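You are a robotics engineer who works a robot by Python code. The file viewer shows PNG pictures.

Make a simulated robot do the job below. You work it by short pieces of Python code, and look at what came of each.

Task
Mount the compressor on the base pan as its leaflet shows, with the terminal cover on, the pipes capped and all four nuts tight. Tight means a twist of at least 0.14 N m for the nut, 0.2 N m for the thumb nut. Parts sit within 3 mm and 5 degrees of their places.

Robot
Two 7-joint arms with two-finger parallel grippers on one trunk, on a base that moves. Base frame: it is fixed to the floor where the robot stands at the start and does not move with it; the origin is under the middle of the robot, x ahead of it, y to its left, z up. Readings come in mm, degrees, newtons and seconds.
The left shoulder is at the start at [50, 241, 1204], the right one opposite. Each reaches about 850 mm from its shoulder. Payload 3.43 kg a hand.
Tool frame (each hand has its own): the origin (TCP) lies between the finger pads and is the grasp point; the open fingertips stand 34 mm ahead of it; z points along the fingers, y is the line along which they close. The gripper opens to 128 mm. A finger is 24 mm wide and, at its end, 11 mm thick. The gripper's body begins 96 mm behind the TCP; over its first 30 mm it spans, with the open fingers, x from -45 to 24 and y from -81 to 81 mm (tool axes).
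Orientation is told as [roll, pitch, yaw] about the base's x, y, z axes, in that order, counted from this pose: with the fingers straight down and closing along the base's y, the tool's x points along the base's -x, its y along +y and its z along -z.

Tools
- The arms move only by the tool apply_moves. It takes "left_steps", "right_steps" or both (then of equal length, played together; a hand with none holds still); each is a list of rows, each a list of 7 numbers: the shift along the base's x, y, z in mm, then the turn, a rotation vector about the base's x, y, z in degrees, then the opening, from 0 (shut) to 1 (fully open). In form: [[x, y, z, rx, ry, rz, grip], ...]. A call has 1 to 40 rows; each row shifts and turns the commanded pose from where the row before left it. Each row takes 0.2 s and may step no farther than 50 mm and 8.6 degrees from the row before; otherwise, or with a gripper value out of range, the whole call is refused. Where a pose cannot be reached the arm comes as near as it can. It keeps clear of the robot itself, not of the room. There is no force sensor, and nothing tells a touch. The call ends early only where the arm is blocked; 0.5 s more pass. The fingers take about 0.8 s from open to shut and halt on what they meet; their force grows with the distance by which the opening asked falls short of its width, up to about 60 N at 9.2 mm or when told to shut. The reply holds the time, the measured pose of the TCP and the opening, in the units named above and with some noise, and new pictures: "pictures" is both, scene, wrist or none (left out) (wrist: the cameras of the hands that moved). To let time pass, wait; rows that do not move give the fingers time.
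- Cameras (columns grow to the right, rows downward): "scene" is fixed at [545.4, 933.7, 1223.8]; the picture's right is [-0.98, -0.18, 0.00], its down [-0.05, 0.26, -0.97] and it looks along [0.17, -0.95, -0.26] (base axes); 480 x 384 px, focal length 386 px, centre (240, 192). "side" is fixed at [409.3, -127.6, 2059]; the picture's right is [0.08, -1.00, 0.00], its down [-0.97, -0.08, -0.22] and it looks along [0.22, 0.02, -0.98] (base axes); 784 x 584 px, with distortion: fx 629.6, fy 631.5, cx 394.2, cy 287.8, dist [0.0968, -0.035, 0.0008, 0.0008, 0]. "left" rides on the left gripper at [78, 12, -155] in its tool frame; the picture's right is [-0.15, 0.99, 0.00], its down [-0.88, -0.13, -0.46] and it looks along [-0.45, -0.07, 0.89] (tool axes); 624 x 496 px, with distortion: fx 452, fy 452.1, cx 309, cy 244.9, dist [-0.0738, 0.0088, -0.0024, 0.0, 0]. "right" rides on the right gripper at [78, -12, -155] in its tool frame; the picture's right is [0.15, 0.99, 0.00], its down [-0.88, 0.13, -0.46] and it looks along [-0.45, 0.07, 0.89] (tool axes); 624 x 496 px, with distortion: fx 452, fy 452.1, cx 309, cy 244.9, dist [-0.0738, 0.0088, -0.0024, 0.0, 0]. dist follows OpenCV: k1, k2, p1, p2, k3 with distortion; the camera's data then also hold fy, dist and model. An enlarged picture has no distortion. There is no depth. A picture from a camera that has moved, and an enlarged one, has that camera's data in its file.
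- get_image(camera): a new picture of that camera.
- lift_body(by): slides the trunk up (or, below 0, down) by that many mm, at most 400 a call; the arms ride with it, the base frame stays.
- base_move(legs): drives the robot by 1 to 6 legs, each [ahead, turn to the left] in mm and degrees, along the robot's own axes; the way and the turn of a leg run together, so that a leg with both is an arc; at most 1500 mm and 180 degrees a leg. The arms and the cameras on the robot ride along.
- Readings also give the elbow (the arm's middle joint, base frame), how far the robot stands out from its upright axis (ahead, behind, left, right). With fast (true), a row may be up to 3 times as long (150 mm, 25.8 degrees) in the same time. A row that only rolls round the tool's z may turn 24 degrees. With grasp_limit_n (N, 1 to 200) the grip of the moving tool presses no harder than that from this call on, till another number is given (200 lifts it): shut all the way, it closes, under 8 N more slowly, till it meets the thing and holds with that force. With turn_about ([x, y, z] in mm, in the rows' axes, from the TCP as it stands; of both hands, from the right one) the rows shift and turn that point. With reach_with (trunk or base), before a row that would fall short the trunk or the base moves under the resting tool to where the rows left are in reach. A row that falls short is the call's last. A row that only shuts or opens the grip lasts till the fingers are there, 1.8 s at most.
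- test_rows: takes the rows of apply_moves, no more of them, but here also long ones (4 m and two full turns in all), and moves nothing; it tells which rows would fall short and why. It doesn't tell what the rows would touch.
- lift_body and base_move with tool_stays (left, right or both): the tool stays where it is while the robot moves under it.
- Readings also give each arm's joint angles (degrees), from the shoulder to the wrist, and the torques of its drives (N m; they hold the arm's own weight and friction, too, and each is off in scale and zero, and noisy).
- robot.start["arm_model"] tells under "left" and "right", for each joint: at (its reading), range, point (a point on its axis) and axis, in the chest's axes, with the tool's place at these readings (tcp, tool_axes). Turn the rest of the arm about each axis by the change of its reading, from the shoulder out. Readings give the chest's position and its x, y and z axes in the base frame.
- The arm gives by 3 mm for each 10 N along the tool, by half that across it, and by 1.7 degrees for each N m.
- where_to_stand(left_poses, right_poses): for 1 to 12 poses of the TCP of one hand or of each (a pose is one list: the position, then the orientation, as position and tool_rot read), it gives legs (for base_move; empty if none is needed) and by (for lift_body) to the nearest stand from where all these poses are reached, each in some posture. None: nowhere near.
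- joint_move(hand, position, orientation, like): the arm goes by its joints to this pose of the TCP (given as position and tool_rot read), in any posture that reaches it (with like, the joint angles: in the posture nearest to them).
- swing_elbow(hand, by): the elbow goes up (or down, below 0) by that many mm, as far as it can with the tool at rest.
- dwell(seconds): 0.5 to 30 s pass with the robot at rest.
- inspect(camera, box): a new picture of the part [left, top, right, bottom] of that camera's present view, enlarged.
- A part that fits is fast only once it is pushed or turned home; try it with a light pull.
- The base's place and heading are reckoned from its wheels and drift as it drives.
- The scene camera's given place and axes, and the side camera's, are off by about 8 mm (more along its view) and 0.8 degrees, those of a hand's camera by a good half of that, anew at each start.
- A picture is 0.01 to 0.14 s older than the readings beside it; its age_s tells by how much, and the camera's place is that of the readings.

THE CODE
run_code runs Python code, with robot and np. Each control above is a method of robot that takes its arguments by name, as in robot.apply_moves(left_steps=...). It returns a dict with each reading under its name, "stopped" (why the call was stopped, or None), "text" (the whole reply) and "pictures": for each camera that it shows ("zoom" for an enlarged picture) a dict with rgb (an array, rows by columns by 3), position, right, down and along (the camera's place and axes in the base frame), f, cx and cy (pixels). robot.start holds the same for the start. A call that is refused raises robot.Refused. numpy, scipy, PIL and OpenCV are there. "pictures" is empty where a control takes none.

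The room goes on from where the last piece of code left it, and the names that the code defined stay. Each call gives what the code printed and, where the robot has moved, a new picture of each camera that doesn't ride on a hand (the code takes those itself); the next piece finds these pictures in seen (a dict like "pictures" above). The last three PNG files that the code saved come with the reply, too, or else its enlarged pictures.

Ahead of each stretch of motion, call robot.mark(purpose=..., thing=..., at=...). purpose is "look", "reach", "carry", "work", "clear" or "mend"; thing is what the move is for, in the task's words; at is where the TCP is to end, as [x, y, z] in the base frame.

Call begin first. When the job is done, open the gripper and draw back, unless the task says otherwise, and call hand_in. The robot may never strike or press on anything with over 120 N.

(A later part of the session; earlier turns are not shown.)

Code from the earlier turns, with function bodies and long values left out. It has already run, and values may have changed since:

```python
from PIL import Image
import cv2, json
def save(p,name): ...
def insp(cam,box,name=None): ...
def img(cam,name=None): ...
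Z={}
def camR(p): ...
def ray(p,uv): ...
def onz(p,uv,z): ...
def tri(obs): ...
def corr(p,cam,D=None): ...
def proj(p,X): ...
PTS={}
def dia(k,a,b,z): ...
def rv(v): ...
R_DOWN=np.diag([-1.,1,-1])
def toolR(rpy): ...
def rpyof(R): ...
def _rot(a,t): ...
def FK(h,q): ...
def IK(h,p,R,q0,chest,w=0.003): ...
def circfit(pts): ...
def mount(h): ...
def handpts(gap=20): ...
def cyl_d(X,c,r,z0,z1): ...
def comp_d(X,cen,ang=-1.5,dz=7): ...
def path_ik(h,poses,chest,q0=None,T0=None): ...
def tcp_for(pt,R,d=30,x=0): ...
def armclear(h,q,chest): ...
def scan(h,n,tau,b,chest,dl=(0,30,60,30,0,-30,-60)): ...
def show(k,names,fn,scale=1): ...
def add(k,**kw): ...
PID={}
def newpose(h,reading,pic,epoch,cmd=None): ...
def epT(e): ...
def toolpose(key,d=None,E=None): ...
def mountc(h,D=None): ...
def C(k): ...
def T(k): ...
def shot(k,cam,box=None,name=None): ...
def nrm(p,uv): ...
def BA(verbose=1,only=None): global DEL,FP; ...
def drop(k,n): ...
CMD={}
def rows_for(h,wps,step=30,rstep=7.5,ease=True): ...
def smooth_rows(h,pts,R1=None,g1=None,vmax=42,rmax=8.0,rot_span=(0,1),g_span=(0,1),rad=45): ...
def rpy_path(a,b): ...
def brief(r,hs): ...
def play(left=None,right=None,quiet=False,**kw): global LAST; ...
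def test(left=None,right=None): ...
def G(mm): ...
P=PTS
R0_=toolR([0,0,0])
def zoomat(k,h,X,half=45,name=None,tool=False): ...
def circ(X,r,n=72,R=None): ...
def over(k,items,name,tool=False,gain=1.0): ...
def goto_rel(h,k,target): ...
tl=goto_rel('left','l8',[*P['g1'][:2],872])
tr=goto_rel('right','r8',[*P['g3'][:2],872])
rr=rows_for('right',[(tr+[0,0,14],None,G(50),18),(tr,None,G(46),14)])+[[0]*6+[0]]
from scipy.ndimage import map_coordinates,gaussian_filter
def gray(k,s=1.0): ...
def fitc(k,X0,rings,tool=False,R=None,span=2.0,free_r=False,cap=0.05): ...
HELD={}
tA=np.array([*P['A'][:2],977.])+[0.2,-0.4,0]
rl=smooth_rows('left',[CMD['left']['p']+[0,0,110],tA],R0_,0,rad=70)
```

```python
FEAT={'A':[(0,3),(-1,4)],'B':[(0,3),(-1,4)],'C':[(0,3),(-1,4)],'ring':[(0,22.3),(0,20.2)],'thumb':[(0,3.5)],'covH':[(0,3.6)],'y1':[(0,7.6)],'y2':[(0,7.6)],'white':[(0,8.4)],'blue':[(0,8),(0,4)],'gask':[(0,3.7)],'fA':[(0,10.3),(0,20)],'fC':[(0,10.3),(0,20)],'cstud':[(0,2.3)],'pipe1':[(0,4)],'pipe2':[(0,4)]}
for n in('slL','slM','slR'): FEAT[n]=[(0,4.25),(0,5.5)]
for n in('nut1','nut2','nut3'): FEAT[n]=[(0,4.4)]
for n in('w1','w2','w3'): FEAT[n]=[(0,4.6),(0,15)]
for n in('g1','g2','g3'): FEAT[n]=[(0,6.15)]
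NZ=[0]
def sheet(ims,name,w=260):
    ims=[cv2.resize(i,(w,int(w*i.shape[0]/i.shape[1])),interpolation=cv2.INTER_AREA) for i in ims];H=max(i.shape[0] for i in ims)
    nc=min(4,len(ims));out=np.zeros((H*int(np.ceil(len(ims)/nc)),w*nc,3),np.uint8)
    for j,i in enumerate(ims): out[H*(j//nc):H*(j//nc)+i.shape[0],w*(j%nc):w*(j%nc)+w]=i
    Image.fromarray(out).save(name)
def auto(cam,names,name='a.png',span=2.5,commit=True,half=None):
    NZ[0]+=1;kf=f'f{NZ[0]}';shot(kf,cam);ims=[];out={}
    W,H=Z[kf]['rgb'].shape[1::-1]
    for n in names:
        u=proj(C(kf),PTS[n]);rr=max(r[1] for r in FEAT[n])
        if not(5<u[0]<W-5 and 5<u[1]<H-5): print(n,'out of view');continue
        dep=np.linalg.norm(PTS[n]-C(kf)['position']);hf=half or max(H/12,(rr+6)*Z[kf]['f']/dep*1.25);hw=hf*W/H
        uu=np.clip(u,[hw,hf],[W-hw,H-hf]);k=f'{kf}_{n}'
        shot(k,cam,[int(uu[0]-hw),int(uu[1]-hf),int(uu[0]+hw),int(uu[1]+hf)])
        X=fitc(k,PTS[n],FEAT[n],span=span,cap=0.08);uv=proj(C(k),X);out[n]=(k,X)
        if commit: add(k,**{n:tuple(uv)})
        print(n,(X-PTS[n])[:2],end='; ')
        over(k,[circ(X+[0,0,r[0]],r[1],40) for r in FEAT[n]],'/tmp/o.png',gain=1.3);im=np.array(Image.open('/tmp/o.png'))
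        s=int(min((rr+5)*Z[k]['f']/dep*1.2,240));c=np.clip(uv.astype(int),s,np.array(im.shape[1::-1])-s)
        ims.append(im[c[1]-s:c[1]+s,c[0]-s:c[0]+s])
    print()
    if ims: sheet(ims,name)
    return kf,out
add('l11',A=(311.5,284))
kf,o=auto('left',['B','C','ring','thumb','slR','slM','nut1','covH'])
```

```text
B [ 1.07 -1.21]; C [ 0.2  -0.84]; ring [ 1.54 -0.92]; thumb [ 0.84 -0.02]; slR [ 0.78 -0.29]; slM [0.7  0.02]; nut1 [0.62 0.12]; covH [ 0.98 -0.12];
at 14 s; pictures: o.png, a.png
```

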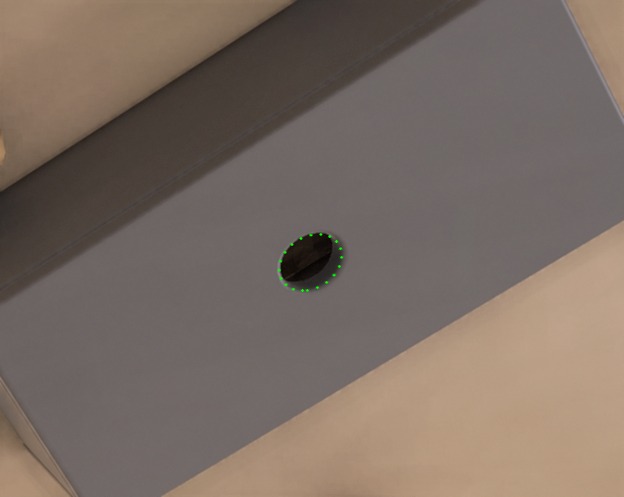

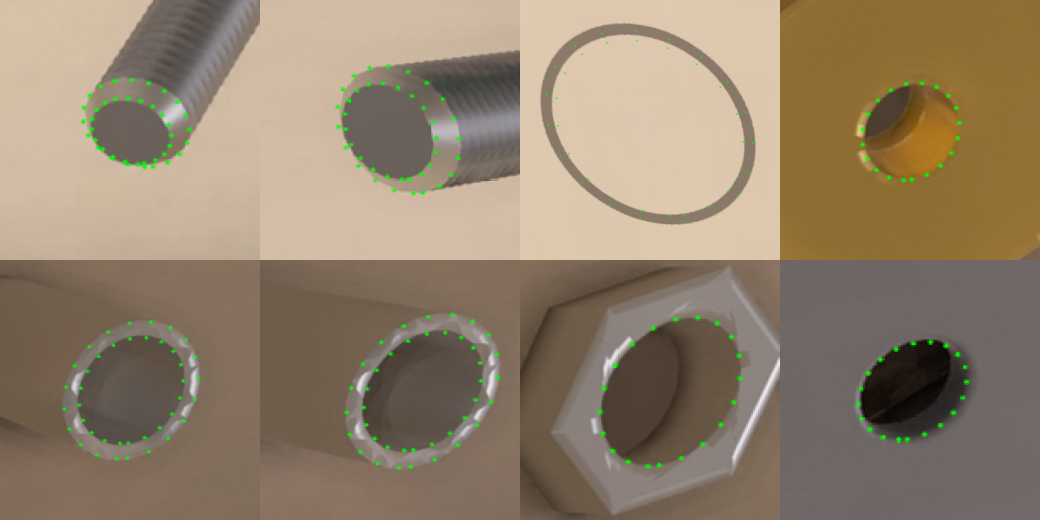

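```python
drop(o['ring'][0],'ring')
def over(k,items,name=None,tool=False,gain=1.0):
    im=np.clip((np.asarray(Z[k]['rgb'])/255.)**(1/gain)*255,0,255).astype(np.uint8).copy();c=T(k) if tool else C(k)
    for it in items:
        it=np.atleast_2d(it);u=np.atleast_2d(proj(c,it))
        if len(u)==1: cv2.drawMarker(im,tuple(int(round(v)) for v in u[0]),(255,0,0),cv2.MARKER_CROSS,9,1)
        else:
            for v in u[::2]:
                if abs(v).max()<3000: cv2.circle(im,(int(round(v[0]*8)),int(round(v[1]*8))),7,(0,255,0),-1,cv2.LINE_AA,3)
    if name: Image.fromarray(im).save(name)
    return im
def auto(cam,names,name='a.png',span=2.5,commit=True,half=None):
    NZ[0]+=1;kf=f'f{NZ[0]}';shot(kf,cam);ims=[];out={}
    W,H=Z[kf]['rgb'].shape[1::-1]
    for n in names:
        u=proj(C(kf),PTS[n]);rr=max(r[1] for r in FEAT[n])
        if not(5<u[0]<W-5 and 5<u[1]<H-5): print(n,'out of view');continue
        dep=np.linalg.norm(PTS[n]-C(kf)['position']);hf=half or max(H/12,(rr+6)*Z[kf]['f']/dep*1.25);hw=hf*W/H
        uu=np.clip(u,[hw,hf],[W-hw,H-hf]);k=f'{kf}_{n}'
        shot(k,cam,[int(uu[0]-hw),int(uu[1]-hf),int(uu[0]+hw),int(uu[1]+hf)])
        X=fitc(k,PTS[n],FEAT[n],span=span,cap=0.08);uv=proj(C(k),X);out[n]=(k,X)
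        if commit: add(k,**{n:tuple(uv)})
        print(n,(X-PTS[n])[:2],end='; ')
        im=over(k,[circ(X+[0,0,r[0]],r[1],40) for r in FEAT[n]],gain=1.3)
        s=int(min((rr+5)*Z[k]['f']/dep*1.2,190));c=np.clip(uv.astype(int),s,np.array(im.shape[1::-1])-s)
        ims.append(im[c[1]-s:c[1]+s,c[0]-s:c[0]+s])
    print()
    if ims: sheet(ims,name)
    return kf,out
print(fitc(o['ring'][0],P['ring'],[(0,24),(0,22)],free_r=True))
print(fitc(o['slM'][0],o['slM'][1],[(0,4.25)],free_r=True,span=.4),fitc(o['slM'][0],o['slM'][1],[(0,5.5)],free_r=True,span=.4),fitc(o['nut1'][0],o['nut1'][1],[(0,4.4)],free_r=True,span=.4))
BA(1,only=['A','B','C','ring'])
def intool(k,X):
    p,R=toolpose(PID[k]);return R.T@(np.array(X)-p)
print(toolpose(PID['l11'])[0],rpyof(toolpose(PID['l11'])[1]),CMD['left']['p'],intool('l11',P['A']))
```

```text
(array([ 561.23, -256.72,  834.82]), np.float64(0.0), np.float64(0.4962410708638582))
(array([547.48,  95.17, 861.82]), np.float64(0.11249999999999998), np.float64(0.9990093259097942)) (array([547.49,  95.13, 861.82]), np.float64(0.0708333333333333), np.float64(0.9782171258724424)) (array([522.9 , 108.52, 836.24]), np.float64(-0.025000000000000005), np.float64(0.9993106469084573))
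cost 57.1 430 FP [11.52 64.12 33.68] EP {0: array([-2.03, -0.71, -0.17]), 1: array([0., 0., 0.])}
side [ 1.01 -1.76 -6.12  0.21 -0.01  0.03] sd [2.96 2.37 2.26 0.11 0.14 0.07]
scene [-0.29 11.07  7.11 -0.71 -0.11  0.25] sd [1.59 1.81 1.91 0.06 0.08 0.08]
left [-2.19  0.82  0.71  0.26 -0.08 -0.04] sd [0.36 0.43 1.57 0.09 0.08 0.07]
right [ 3.09 -1.29 -2.12  0.02  0.04  0.14] sd [0.4  0.47 1.57 0.11 0.09 0.07]
s1 {'slL': 0.2, 'slM': 0.1, 'slR': 0.4, 'nut1': 0.4, 'thumb': 0.1, 'covH': 0.5, 'cov1': 0.1, 'cov2': 0.5, 'cov3': 1.1, 'cov4': 0.7, 'p1': 0.2, 'p2': 0.6, 'p3': 0.7, 'p4': 0.4}
l6 {'cov2': 0.3, 'p3': 0.8, 'p4': 0.5, 'w1': 0.3, 'nut3': 0.3, 'nut2': 0.1, 'w2': 0.1, 'g2': 0.4}
c1 {'A': 0.7, 'B': 0.4, 'C': 0.5, 'ring': 0.2}
s3 {'blue': 0.2, 'white': 0.3, 'gask': 0.3, 'cstud': 0.0, 'pipe1': 0.0, 'pipe2': 1.0, 'fA': 0.7, 'fC': 0.2, 'term': 0.5}
r8_f {'w2': 0.7, 'y1': 0.3, 'y2': 0.1, 'fA': 0.2}
A [566.81 -87.62 880.08] [0.71 0.37 1.52]
B [ 639.12 -221.39  880.09] [0.76 0.46 1.52]
C [ 487.09 -217.18  880.08] [0.75 0.47 1.52]
ring [ 561.8  -255.3   834.95] [0.79 0.52 1.61]
[565.87 -87.28 976.82] [ 0.13  0.15 -0.08] [566.82 -88.01 977.  ] [-1.19 -0.56 96.74]
at 14 s; pictures: none, as the robot has not moved
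```

```python
def corr_to(h,k,held,target):
    p,R=toolpose(PID[k]);return CMD[h]['p']+np.array(target)-(p+R@np.array(held))
t=corr_to('left','l11',HELD['left'],[*P['A'][:2],835.0]);print(t)
r=play(rows_for('left',[(t+[0,0,60],None,0,20),(t+[0,0,38],None,0,8),(t+[0,0,6],None,0,12),(t,None,0,4)]))
zoomat('l12','left',[0,0,14],50,'a.png',tool=True)
zoomat('c7','scene',P['A']-[0,0,25],32,'b.png')
```

```text
[567.92 -88.34 877.18]
left t 15.9 pos [566.0, -88.2, 875.5] cmd [567.9 -88.3 877.2] rot [0.0, 0.1, -0.1] gap 31.0 
   q [92.8, -6.2, -111.1, 76.8, 98.2, -69.9, 80.9] tq [13.4, 0.49, 5.9, -0.27, 0.09, 0.1, -0.01] elb [503.7, 189.8, 1209.5] chest z 1204.6
at 16 s; pictures: scene, side, a.png, b.png
```

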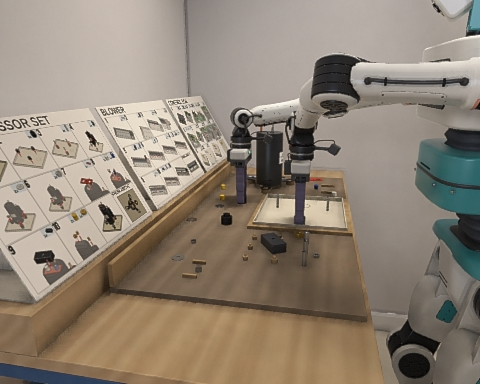

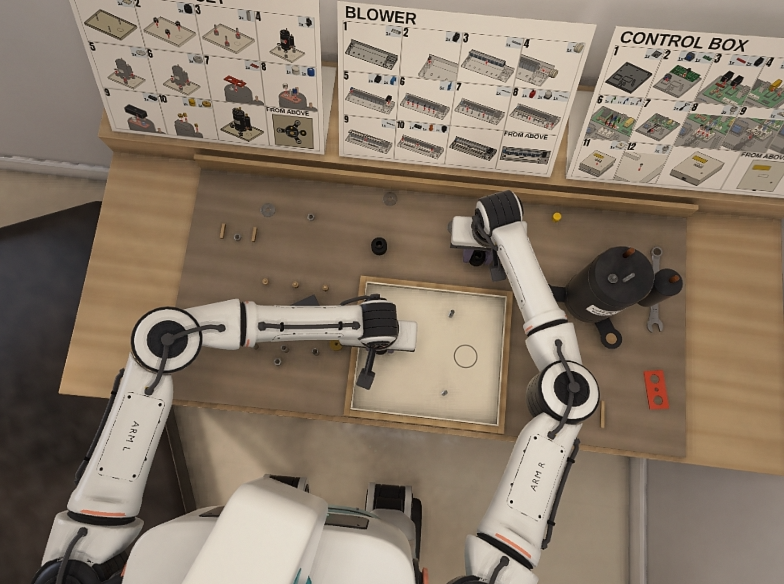

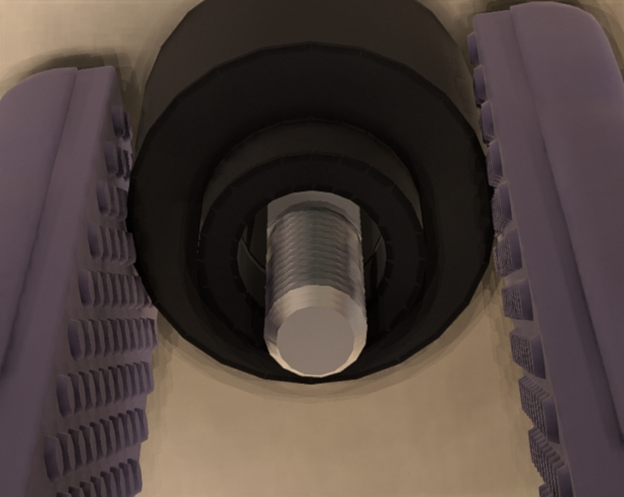

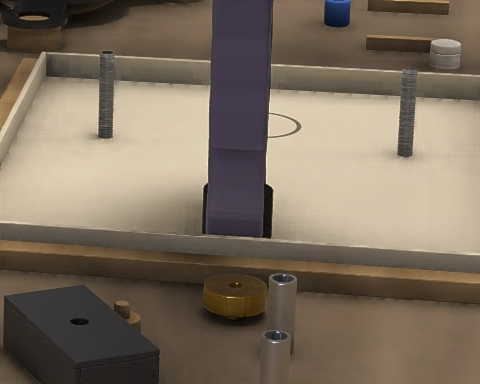

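```python
Xs=fitc('l12',onz(T('l12'),(315.5,338),-3),[(0,3),(1,4)],tool=True,span=.8);Xg=fitc('l12',[0.05,-.1,12],[(0,6.15),(0.3,9)],tool=True,span=.8);print(Xs,Xg)
over('l12',[circ(Xs,3),circ(Xs+[0,0,1],4),circ(Xg,6.15),circ(Xg+[0,0,8],16)],'a.png',tool=True,gain=2)
print(proj(C('c7'),P['A']-[0,0,33]),proj(C('c7'),P['A']-[1,0,33]),proj(C('c7'),P['B']-[0,0,20]),proj(C('c7'),P['C']-[0,0,20]))
add('l12',A=tuple(proj(T('l12'),Xs)))
kf,o=auto('left',['C','thumb','slR','covH'],'b.png')
BA(0);print(toolpose(PID['l12'])[0],CMD['left']['p'],intool('l12',P['A']))
```

```text
[ 0.38  0.1  -3.  ] [ 0.36 -0.08 12.  ]
[237.41 208.46] [239.61 208.58] [106.06  90.08] [406.41 106.94]
C out of view
thumb [-1.31 -0.45]; slR out of view
covH out of view

[566.98 -87.8  876.69] [567.92 -88.34 877.18] [ 0.43  0.12 -3.23]
at 16 s; pictures: a.png, b.png
```

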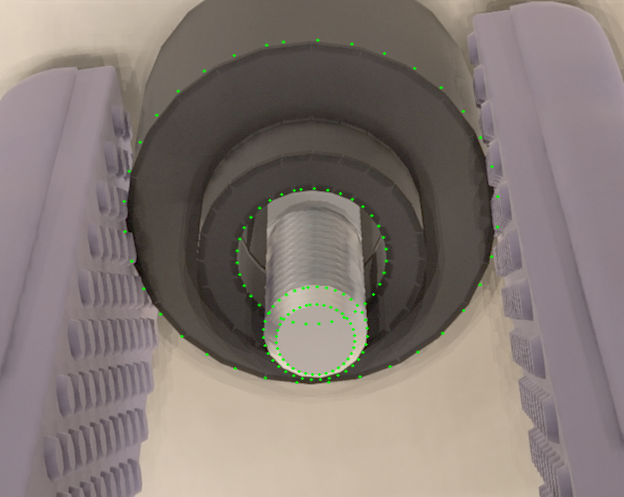

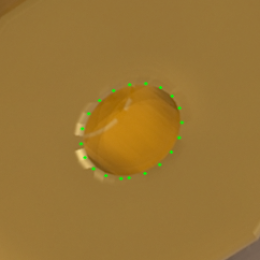

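```python
robot.mark(purpose='clear',thing='rubber grommet on the left stud',at=[*P['slL'][:2],916])
r=play([[0,0,-0.8,0,0,0,0],[0,0,0,0,0,0,G(46)]],quiet=True)
pl=CMD['left']['p'];tl=np.array([*P['slL'][:2],916.])+[0.3,-0.4,0]
rl=smooth_rows('left',[pl+[0,0,75],tl+[0,0,30],tl],R0_,G(30),g_span=(0.4,0.9),rad=35)
tB=np.array([*P['B'][:2],977.])+[0.3,0.3,0]
rr=smooth_rows('right',[CMD['right']['p']+[0,0,105],tB],R0_,0,rad=60,vmax=26)
print(len(rl),len(rr));test(rl,rr)
robot.mark(purpose='carry',thing='rubber grommet onto the far stud; left hand to a sleeve',at=[*P['B'][:2],877])
r=play(rl,rr)
zoomat('r12','right',P['B']-[0,0,10],45,'a.png');save(Z['r12_f'],'b.png')
kl,o=auto('left',['slL','slM','slR','nut1','covH'],'c.png')
```

```text
10 10
left_steps every row is in reach
right_steps every row is in reach
left t 19.1 pos [547.6, 156.0, 914.3] cmd [548.7 154.7 916. ] rot [0.1, -0.1, 0.0] gap 30.9 
   q [103.7, 38.4, -116.7, 114.7, 92.3, -69.3, 73.3] tq [12.28, -0.91, 6.08, 0.21, 0.11, -0.12, 0.0] elb [446.5, 420.3, 1256.6] chest z 1205.0
right t 19.1 pos [638.3, -221.9, 977.1] cmd [ 639.2 -221.2  977. ] rot [0.0, -0.2, -0.2] gap 31.0 
   q [85.2, 43.8, -82.1, 95.3, -93.1, 94.8, -128.8] tq [13.64, -0.54, 6.9, 0.0, 0.11, 0.12, -0.03] elb [434.0, -442.6, 1189.3] chest z 1205.0
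slL [0.21 0.14]; slM [0.35 0.53]; slR [0.43 0.74]; nut1 [0.41 0.61]; covH [-0.31  0.84];
at 19 s; pictures: scene, side, a.png, b.png, c.png
```

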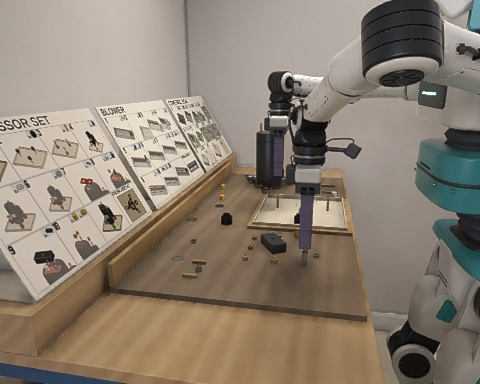

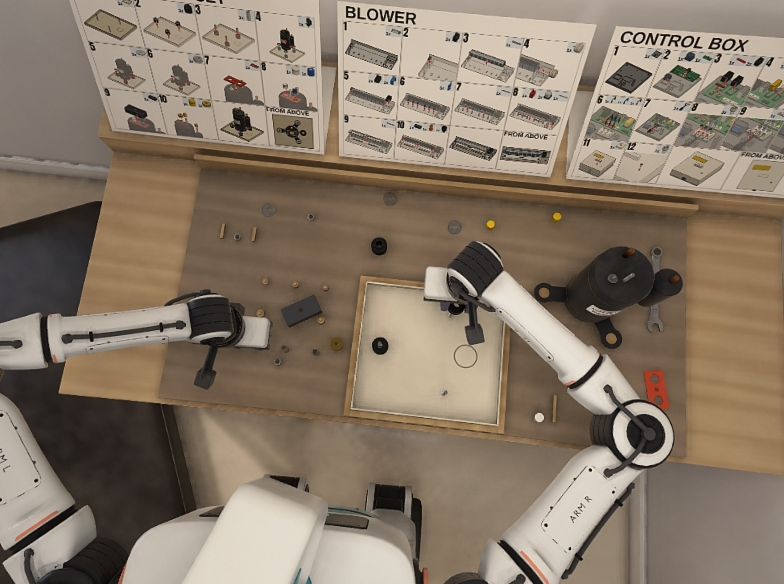

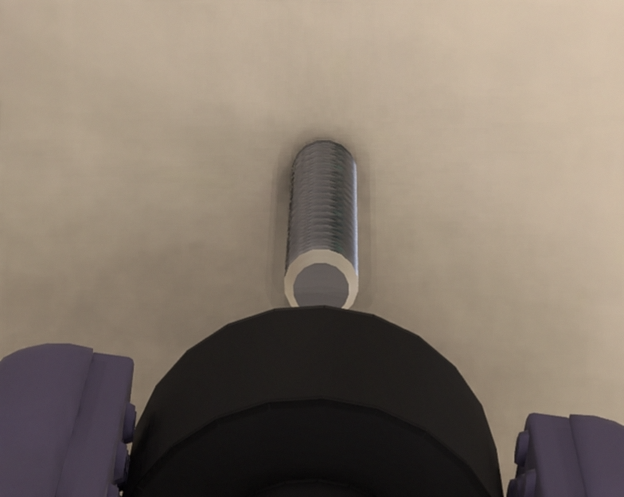

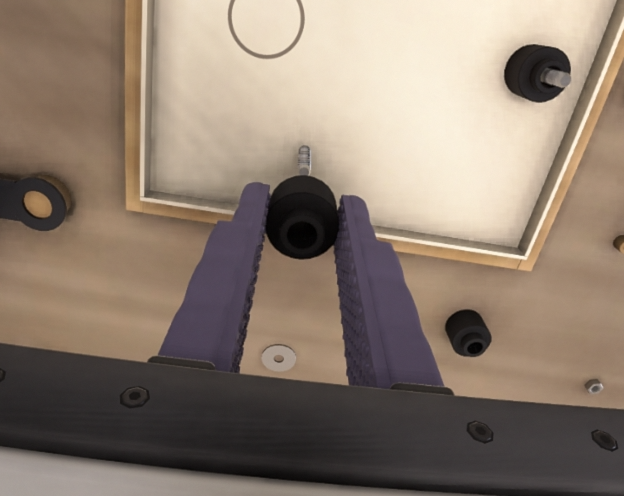

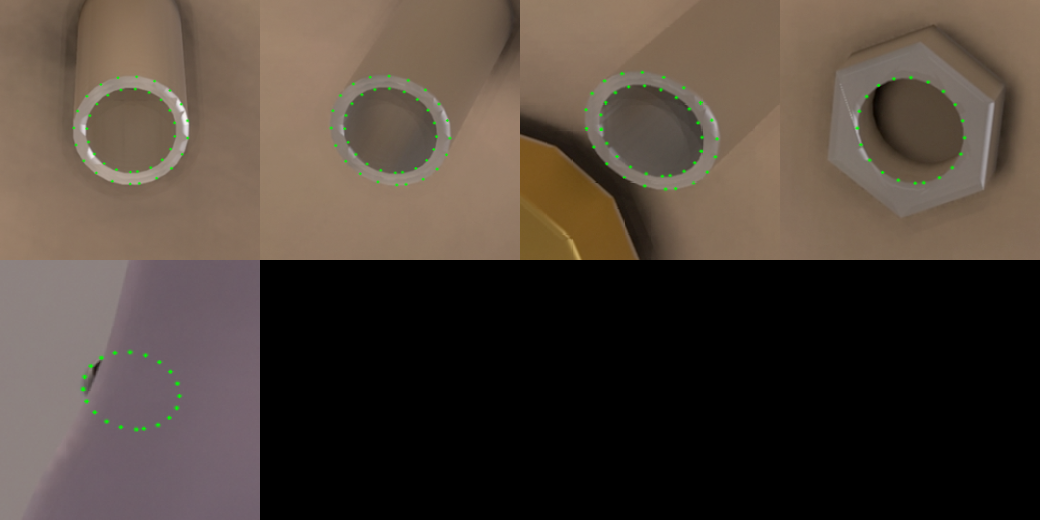

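```python
drop(o['covH'][0],'covH')
for n in('slL','slM','slR'): FEAT[n]=[(0,4.35),(0,5.55)]
FEAT['ring']=[(0,23.6),(0,21.4)]
kr,o=auto('right',['B','A','fA','w3','g2','nut3'],'a.png')
BA(1,only=['A','B','C','slL','g2'])
for h,k in(('left',kl),('right',kr)): print(h,toolpose(PID[k])[0],rpyof(toolpose(PID[k])[1]),CMD[h]['p'])
```

```text
B [1.23 1.  ]; A [1.02 1.56]; fA [0.78 0.86]; w3 [0.31 0.92]; g2 [0.94 0.96]; nut3 [0.76 1.17]; 
cost 64.8 472 FP [11.54 64.23 33.69] EP {0: array([-2.08, -0.54, -0.17]), 1: array([0., 0., 0.])}
side [ 0.63 -2.76 -6.67  0.16  0.    0.02] sd [2.89 2.31 2.19 0.11 0.13 0.07]
scene [-0.33 11.28  6.74 -0.7  -0.11  0.21] sd [1.48 1.77 1.77 0.06 0.07 0.07]
left [-2.02  0.98  0.31  0.29 -0.11 -0.06] sd [0.33 0.42 1.57 0.09 0.08 0.06]
right [ 3.16 -1.51 -2.43 -0.04  0.02  0.12] sd [0.35 0.41 1.58 0.09 0.08 0.07]
s1 {'slL': 0.3, 'slM': 0.1, 'slR': 0.4, 'nut1': 0.3, 'thumb': 0.1, 'covH': 0.5, 'cov1': 0.1, 'cov2': 0.6, 'cov3': 1.1, 'cov4': 0.7, 'p1': 0.2, 'p2': 0.6, 'p3': 0.7, 'p4': 0.3}
l6 {'cov2': 0.3, 'p3': 0.8, 'p4': 0.5, 'w1': 0.3, 'nut3': 0.4, 'nut2': 0.1, 'w2': 0.1, 'g2': 0.4}
c1 {'A': 0.7, 'B': 0.3, 'C': 0.5, 'ring': 0.2}
s3 {'blue': 0.2, 'white': 0.3, 'gask': 0.3, 'cstud': 0.1, 'pipe1': 0.0, 'pipe2': 0.9, 'fA': 0.7, 'fC': 0.3, 'term': 0.5}
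slL [548.47 155.12 861.9 ] [0.71 0.41 1.49]
A [566.74 -87.49 880.31] [0.68 0.31 1.48]
B [ 639.19 -221.36  880.3 ] [0.72 0.38 1.49]
C [ 487.02 -217.16  880.31] [0.72 0.4  1.49]
g2 [768.48 -68.3  859.84] [0.76 0.39 1.5 ]
left [547.37 155.92 915.06] [ 0.19 -0.17 -0.12] [548.71 154.71 916.  ]
right [ 638.26 -221.81  976.95] [ 0.07 -0.08 -0.2 ] [ 639.2  -221.19  977.  ]
at 19 s; pictures: a.png
```

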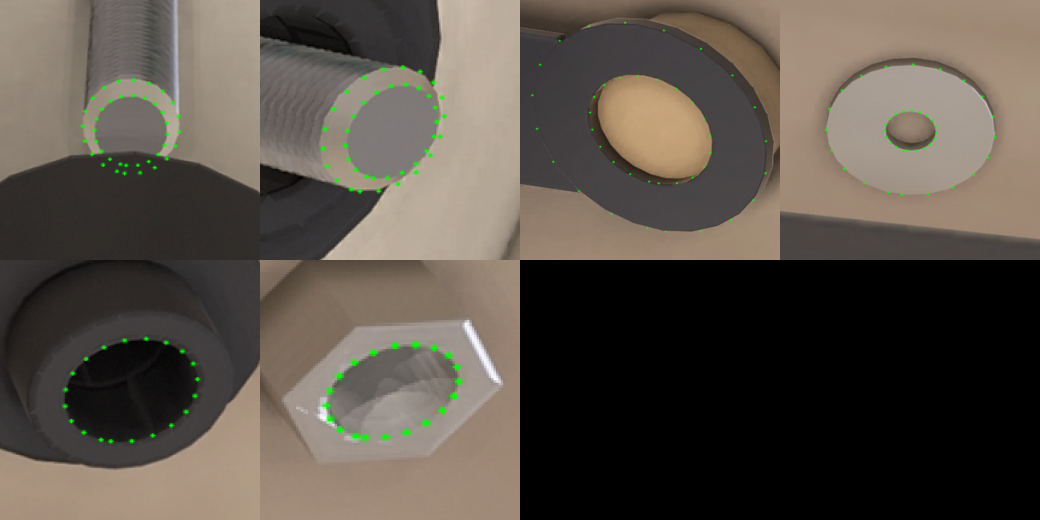

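```python
t=corr_to('right',kr,HELD['right'],[*P['B'][:2],834.8]);tl=corr_to('left',kl,[0,0,23],P['slL']);print(t,tl)
rr=rows_for('right',[(t+[0,0,60],None,0,20),(t+[0,0,38],None,0,8),(t+[0,0,6],None,0,12),(t,None,0,4)])
rl=rows_for('left',[(tl+[0,0,12],None,G(26),10),(tl,None,G(24),6)])+[[0]*7]
r=play(rl,rr,grasp_limit_n=20)
zoomat('r13','right',[0,0,14],50,tool=True)
Xs=fitc('r13',[-.5,0,-3],[(0,3),(1,4)],tool=True,span=2);Xg=fitc('r13',[-.56,.1,12],[(0,6.15),(0.3,9)],tool=True,span=.8);print(Xs,Xg)
over('r13',[circ(Xs,3),circ(Xs+[0,0,1],4),circ(Xg,6.15),circ(Xg+[0,0,8],16)],'a.png',tool=True,gain=2)
zoomat('l13','left',[0,0,34],42,tool=True)
Xt=fitc('l13',[0,0,23],[(0,4.35),(0,5.55)],tool=True);Xb=fitc('l13',[0,0,55],[(0,5.55,-70,70)],tool=True,span=1);print(Xt,Xb)
over('l13',[circ(Xt,4.35),circ(Xt,5.55),circ(Xt+[0,0,32],5.55)],'b.png',tool=True)
```

```text
[ 639.51 -220.91  876.85] [549.75 153.83 885.84]
left t 21.6 pos [547.7, 154.5, 885.4] cmd [549.7 153.8 885.8] rot [-0.1, -0.1, -0.1] gap 9.9 
   q [99.9, 37.4, -118.0, 113.0, 88.7, -66.6, 73.8] tq [11.91, 0.02, 6.03, 0.26, 0.14, -0.03, -0.02] elb [456.0, 414.2, 1240.3] chest z 1205.0
right t 21.6 pos [638.4, -221.0, 877.1] cmd [ 639.5 -220.9  876.9] rot [0.1, 0.0, -0.2] gap 31.0 
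   q [75.6, 42.5, -86.4, 92.4, -100.9, 84.3, -129.8] tq [13.87, 0.5, 6.56, 0.97, -0.01, -0.01, 0.02] elb [433.0, -436.1, 1144.8] chest z 1205.0
[-0.75 -1.06 -3.  ] [-0.67  0.06 12.  ]
[ 0.38 -0.14 23.  ] [ 0.19 -0.12 55.  ]
at 22 s; pictures: scene, side, a.png, b.png
```

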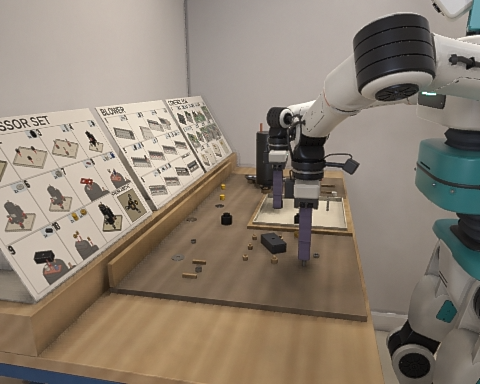

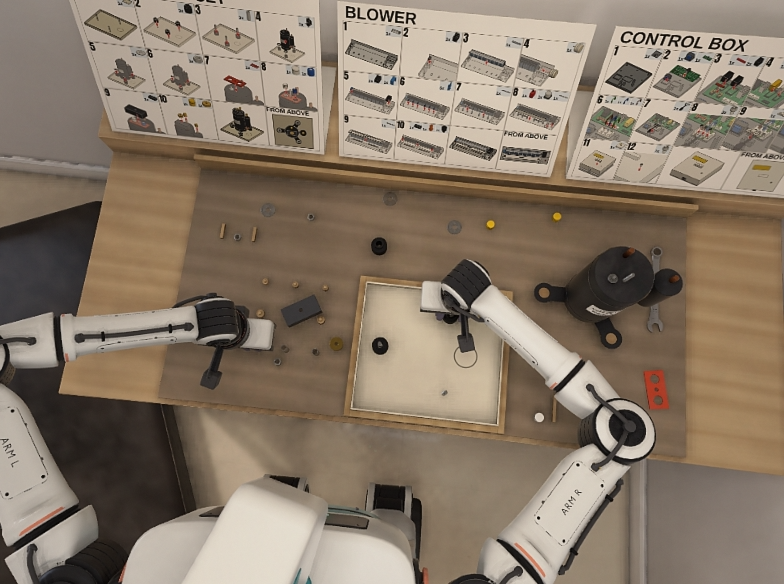

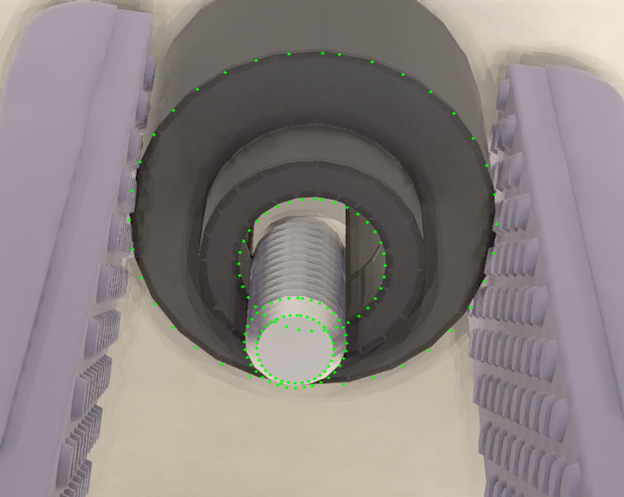

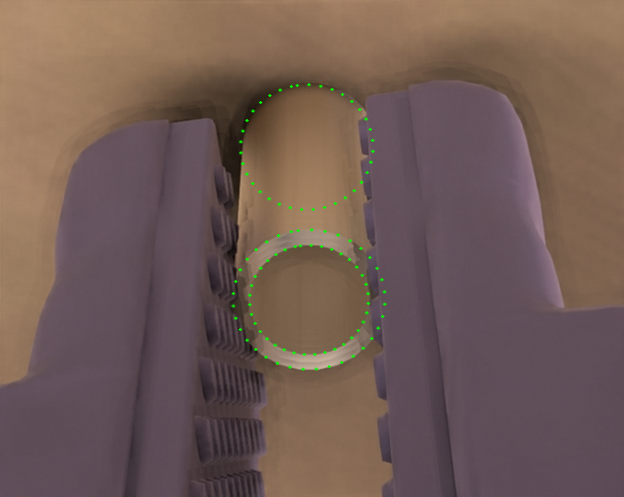

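```python
HELD['left']=np.array([0.25,-0.13,55])
robot.mark(purpose='carry',thing='rubber grommet: centre it on the far stud',at=[*P['B'][:2],877])
r=play(None,[[0.05,-1.1,0,0,0,0,0]])
def gcheck(k,h,top,R=None,name='a.png'):
    R=np.eye(3) if R is None else R
    zoomat(k,h,top,50,tool=True)
    Xg=fitc(k,top,[(0,6.15),(0.3,9)],tool=True,span=.8,R=R);Xs=fitc(k,Xg+R@[0,0,-15.2],[(0,3),(1,4)],tool=True,span=2,R=R)
    over(k,[circ(Xs,3,R=R),circ(Xs+R@[0,0,1],4,R=R),circ(Xg,6.15,R=R),circ(Xg+R@[0,0,8],16,R=R)],name,tool=True,gain=2)
    d=CMD[h]['R']@(Xs-Xg);print('stud - grommet, base axes',d);return d
gcheck('r14','right',[-.6,.1,12])
```

```text
right t 22.2 pos [640.1, -222.2, 876.8] cmd [ 639.6 -222.   876.9] rot [0.1, 0.0, -0.2] gap 31.0 
   q [75.6, 42.7, -86.4, 92.4, -100.8, 84.2, -130.0] tq [13.71, 0.91, 6.59, 0.89, 0.05, -0.01, -0.06] elb [431.9, -438.6, 1147.3] chest z 1205.0
stud - grommet, base axes [ 0.02 -0.02 15.2 ]
at 22 s; pictures: scene, side, a.png
```

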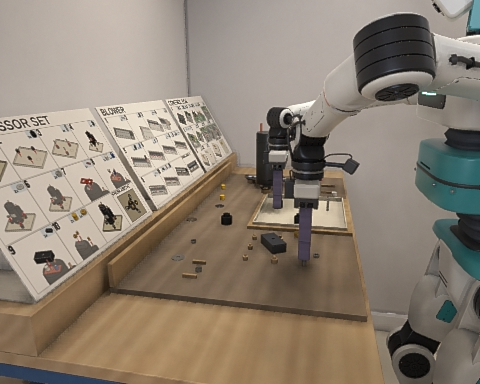

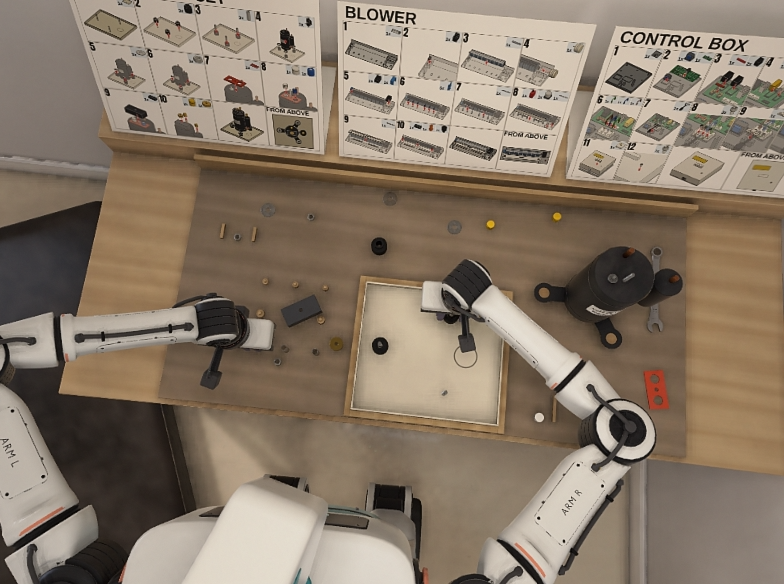

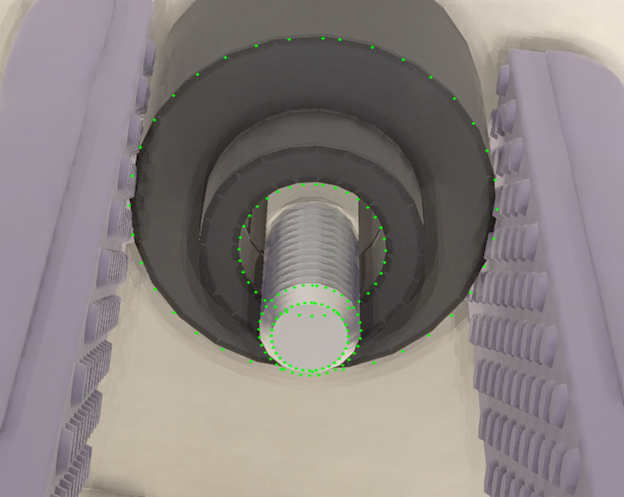

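```python
robot.mark(purpose='clear',thing='rubber grommet on the far stud',at=[*P['g2'][:2],920])
r=play(None,[[0,0,-0.8,0,0,0,0],[0,0,0,0,0,0,G(46)]],quiet=True)
Rg=toolR([0,-8,0])
hov=tcp_for([*P['g2'][:2],884],Rg,34)+[0.8,0.5,0]
rr=smooth_rows('right',[CMD['right']['p']+[0,0,75],hov+[0,0,25],hov],Rg,G(52),rot_span=(0.3,0.9),g_span=(0.4,0.9),rad=35);test(None,rr)
robot.mark(purpose='reach',thing='third rubber grommet',at=list(hov))
r=play(None,rr)
kr,o=auto('right',['g2','w2','w3','nut3','covH'],'a.png');save(Z[kr],'b.png')
```

```text
right_steps every row is in reach
right t 25.5 pos [761.7, -68.5, 917.1] cmd [764.5 -67.8 917.7] rot [0.0, -7.9, -0.3] gap 51.7 
   q [82.2, 8.2, -85.7, 53.6, -103.8, 82.3, -134.1] tq [17.43, -0.36, 5.25, 0.93, -0.07, -0.11, 0.03] elb [502.1, -267.1, 1167.4] chest z 1205.0
g2 [ 0.45 -0.39]; w2 [ 0.61 -0.39]; w3 [ 0.92 -0.31]; nut3 [ 0.21 -0.7 ]; covH out of view
at 26 s; pictures: scene, side, a.png, b.png
```

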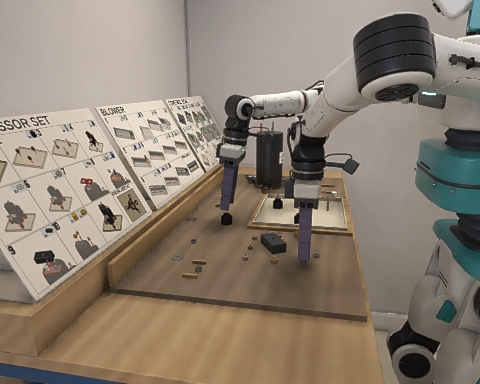

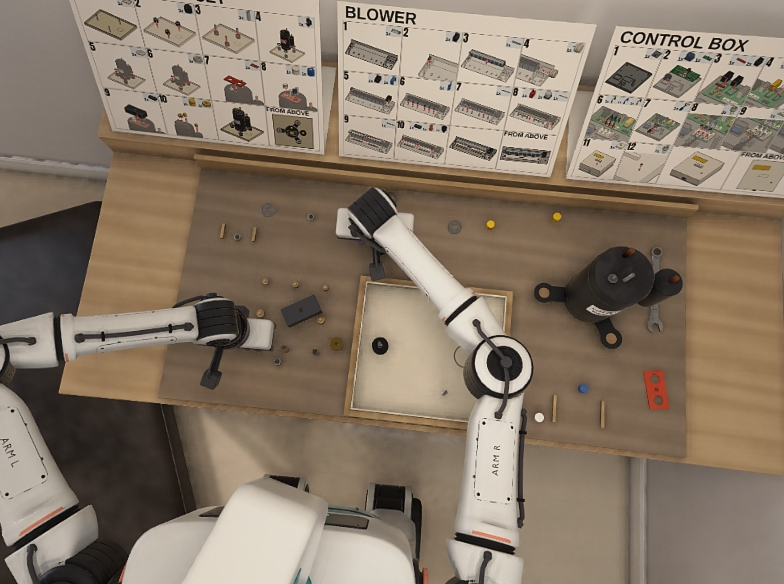

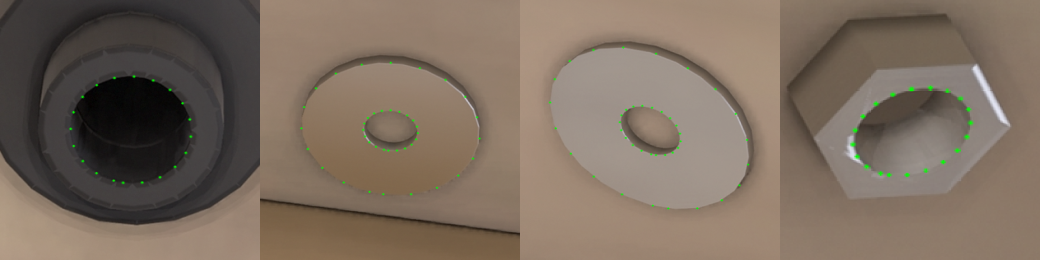

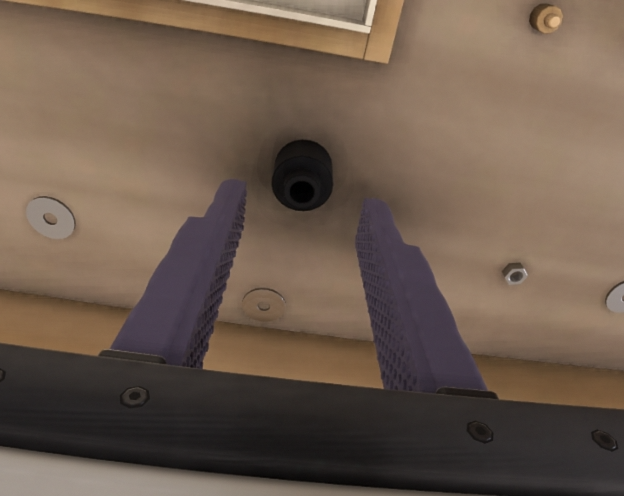

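```python
BA(0)
t=corr_to('right',kr,[0,0,28],[*P['g2'][:2],844]);print(t,toolpose(PID[kr])[0])
r=play(None,rows_for('right',[(t+[0,0,14],None,G(50),18),(t,None,G(46),14)])+[[0]*7],grasp_limit_n=20)
Rw=CMD['right']['R'].T   # base axes seen in the tool frame
top=np.array([0,0,28.])+Rw@[0,0,16]
zoomat('r15','right',top,55,tool=True)
Xg=fitc('r15',top,[(0,6.15),(-8,16)],tool=True,R=Rw,span=2);print(top,Xg)
over('r15',[circ(Xg,6.15,R=Rw),circ(Xg+Rw@[0,0,-8],16,R=Rw),circ(Xg+Rw@[0,0,-30],16,R=Rw)],'a.png',tool=True,gain=2)
HELD['right']=Xg+Rw@[0,0,-30];GT=Xg
tC=np.array([*P['C'][:2],880+35.])-CMD['right']['R']@HELD['right']+[0.8,0.5,0]
robot.mark(purpose='carry',thing='rubber grommet onto the near stud',at=list(tC-[0,0,80]))
rr=smooth_rows('right',[CMD['right']['p']+[-10,0,100],tC+[0,0,12],tC],None,0,rad=60);test(None,rr)
r=play(None,rr)
kr,o=auto('right',['C','A','B','ring','white'],'b.png');save(Z[kr],'c.png')
```

```text
[767.31 -68.66 872.37] [761.92 -67.5  917.03]
right t 28.1 pos [767.0, -68.7, 873.6] cmd [767.3 -68.7 872.4] rot [0.1, -7.7, 0.3] gap 30.9 
   q [78.3, 6.2, -87.3, 48.5, -105.0, 77.6, -136.8] tq [17.76, -0.87, 4.9, 0.85, -0.05, -0.11, -0.03] elb [503.1, -255.4, 1142.9] chest z 1205.0
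[-2.23 -0.   12.16] [-1.08  0.06 11.99]
right_steps every row is in reach
right t 31.0 pos [484.3, -216.7, 956.3] cmd [ 485.  -216.8  956.7] rot [0.2, -7.9, 0.3] gap 30.9 
   q [80.2, 61.1, -83.2, 138.1, -102.1, 90.3, -103.9] tq [9.57, 0.18, 5.26, -0.05, -0.03, 0.09, -0.04] elb [361.1, -501.6, 1177.7] chest z 1205.0
C [-2.03 -0.08]; A [-0.51 -0.37]; B [-0.59  0.47]; ring [0.55 1.27]; white out of view
at 31 s; pictures: scene, side, a.png, b.png, c.png
```

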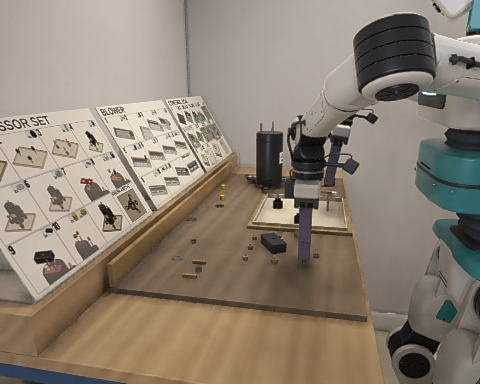

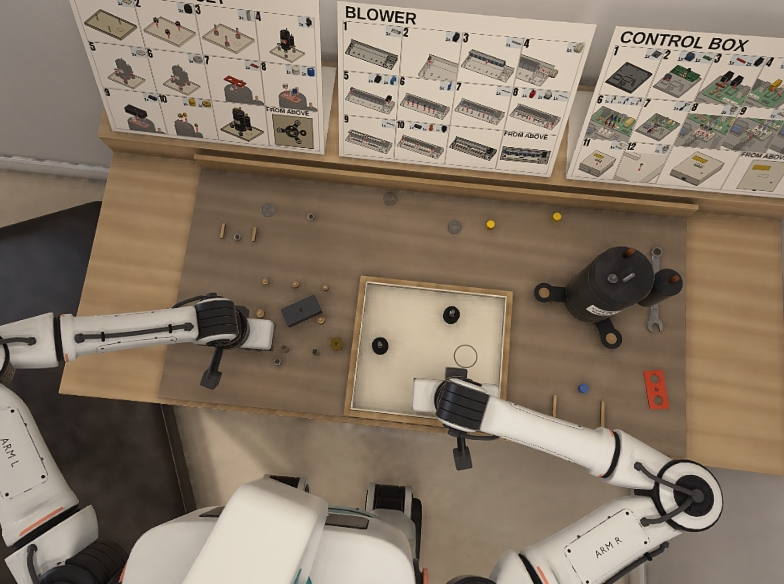

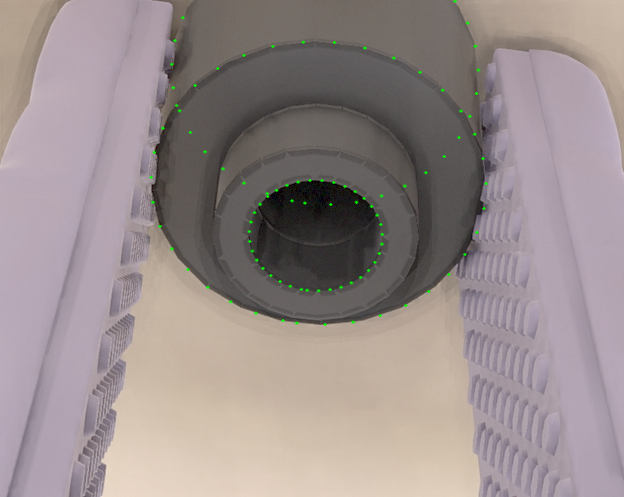

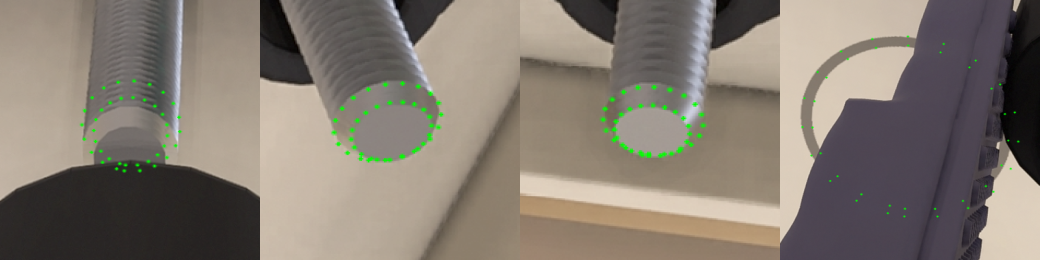

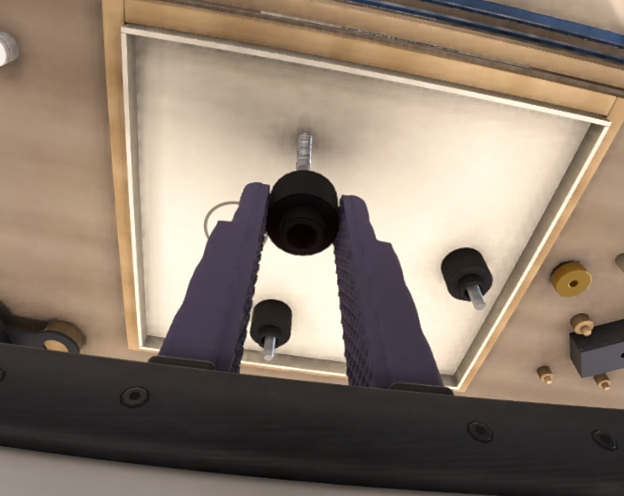

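```python
drop(o['ring'][0],'ring');k=o['C'][0]
X=fitc(k,P['C'],[(0,3,100,260),(-1,4,100,260)],span=1.5);print(X-P['C']);add(k,C=tuple(proj(C(k),X)))
over(k,[circ(X,3),circ(X-[0,0,1],4)],'b.png')
_,o=auto('right',['thumb'],'c.png')
BA(1,only=['A','B','C']);print(toolpose(PID[kr])[0],CMD['right']['p'])
t=corr_to('right',kr,HELD['right'],[*P['C'][:2],835.0]);print(t)
r=play(None,rows_for('right',[(t+[0,0,58],None,0,14),(t+[0,0,38],None,0,8),(t+[0,0,6],None,0,12),(t,None,0,4)]))
d=gcheck('r16','right',GT,Rw)
```

```text
[0.38 0.19 0.  ]
thumb [-0.43 -0.35]; 
cost 69.0 500 FP [11.56 64.29 33.66] EP {0: array([-2.09, -0.62, -0.16]), 1: array([0., 0., 0.])}
side [ 0.01 -2.24 -7.03  0.2   0.03  0.01] sd [2.78 2.25 2.06 0.11 0.13 0.06]
scene [-0.3  11.13  6.42 -0.7  -0.12  0.23] sd [1.43 1.68 1.67 0.06 0.07 0.07]
left [-2.11  0.94  0.18  0.26 -0.09 -0.06] sd [0.32 0.41 1.49 0.09 0.07 0.06]
right [ 3.3  -1.67 -2.75 -0.09 -0.02  0.15] sd [0.31 0.38 1.5  0.08 0.07 0.06]
s1 {'slL': 0.3, 'slM': 0.1, 'slR': 0.4, 'nut1': 0.3, 'thumb': 0.1, 'covH': 0.5, 'cov1': 0.1, 'cov2': 0.6, 'cov3': 1.1, 'cov4': 0.7, 'p1': 0.2, 'p2': 0.6, 'p3': 0.7, 'p4': 0.3}
l6 {'cov2': 0.3, 'p3': 0.8, 'p4': 0.5, 'w1': 0.3, 'nut3': 0.4, 'nut2': 0.1, 'w2': 0.1, 'g2': 0.4}
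c1 {'A': 0.7, 'B': 0.4, 'C': 0.4, 'ring': 0.2}
s3 {'blue': 0.2, 'white': 0.3, 'gask': 0.3, 'cstud': 0.0, 'pipe1': 0.0, 'pipe2': 1.0, 'fA': 0.8, 'fC': 0.3, 'term': 0.5}
A [566.86 -87.54 880.31] [0.67 0.28 1.38]
B [ 639.31 -221.37  880.35] [0.71 0.33 1.38]
C [ 487.19 -217.18  880.39] [0.71 0.35 1.38]
[ 484.15 -215.97  956.25] [ 485.04 -216.78  956.73]
[ 485.42 -218.11  877.21]
right t 33.3 pos [485.6, -216.9, 875.4] cmd [ 485.4 -218.1  877.2] rot [0.0, -7.8, 0.3] gap 30.9 
   q [72.3, 60.3, -92.4, 134.6, -116.4, 81.7, -103.9] tq [8.4, 0.91, 5.08, 1.47, -0.18, -0.08, 0.04] elb [361.8, -500.5, 1150.6] chest z 1202.0
stud - grommet, base axes [ -1.95  -2.27 -15.2 ]
at 33 s; pictures: scene, side, b.png, c.png, a.png
```

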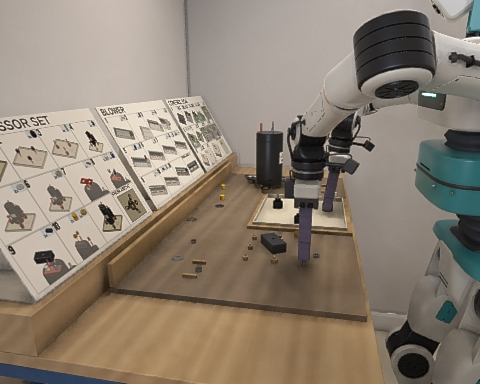

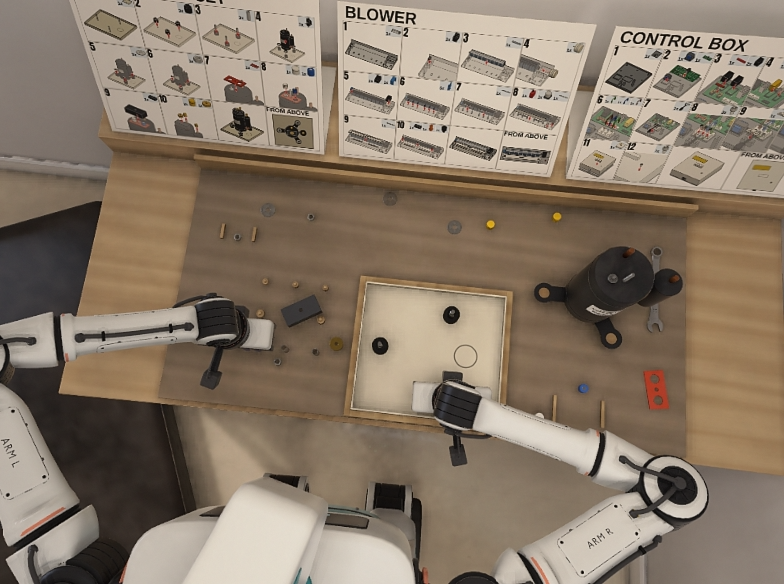

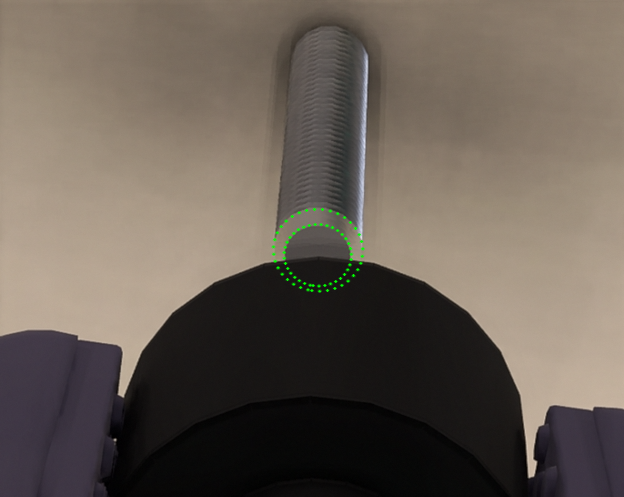

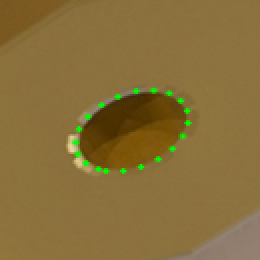

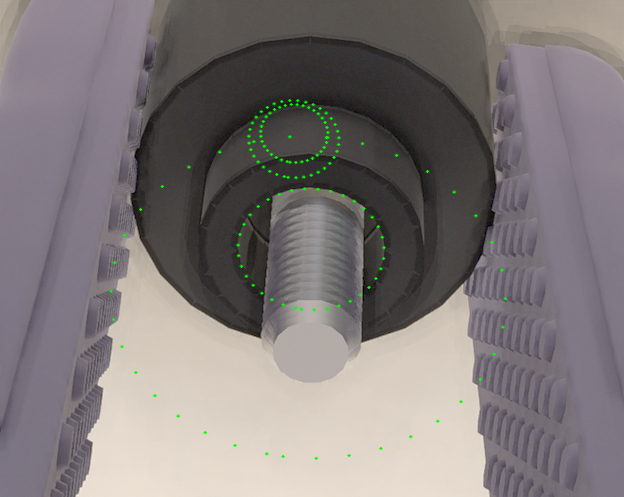

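```python
d=gcheck('r16','right',GT,Rw@R_DOWN)
zoomat('c8','scene',P['C']-[0,0,25],32,'b.png')
for dz in(0,30,33): print(proj(C('c8'),P['C']-[0,0,dz]),proj(C('c8'),P['C']-[1,0,dz]))
```

```text
stud - grommet, base axes [-0.58  0.34 15.2 ]
[240.6  146.95] [242.63 147.05]
[237.19 203.74] [239.21 203.84]
[236.85 209.38] [238.87 209.48]
at 33 s; pictures: a.png, b.png
```

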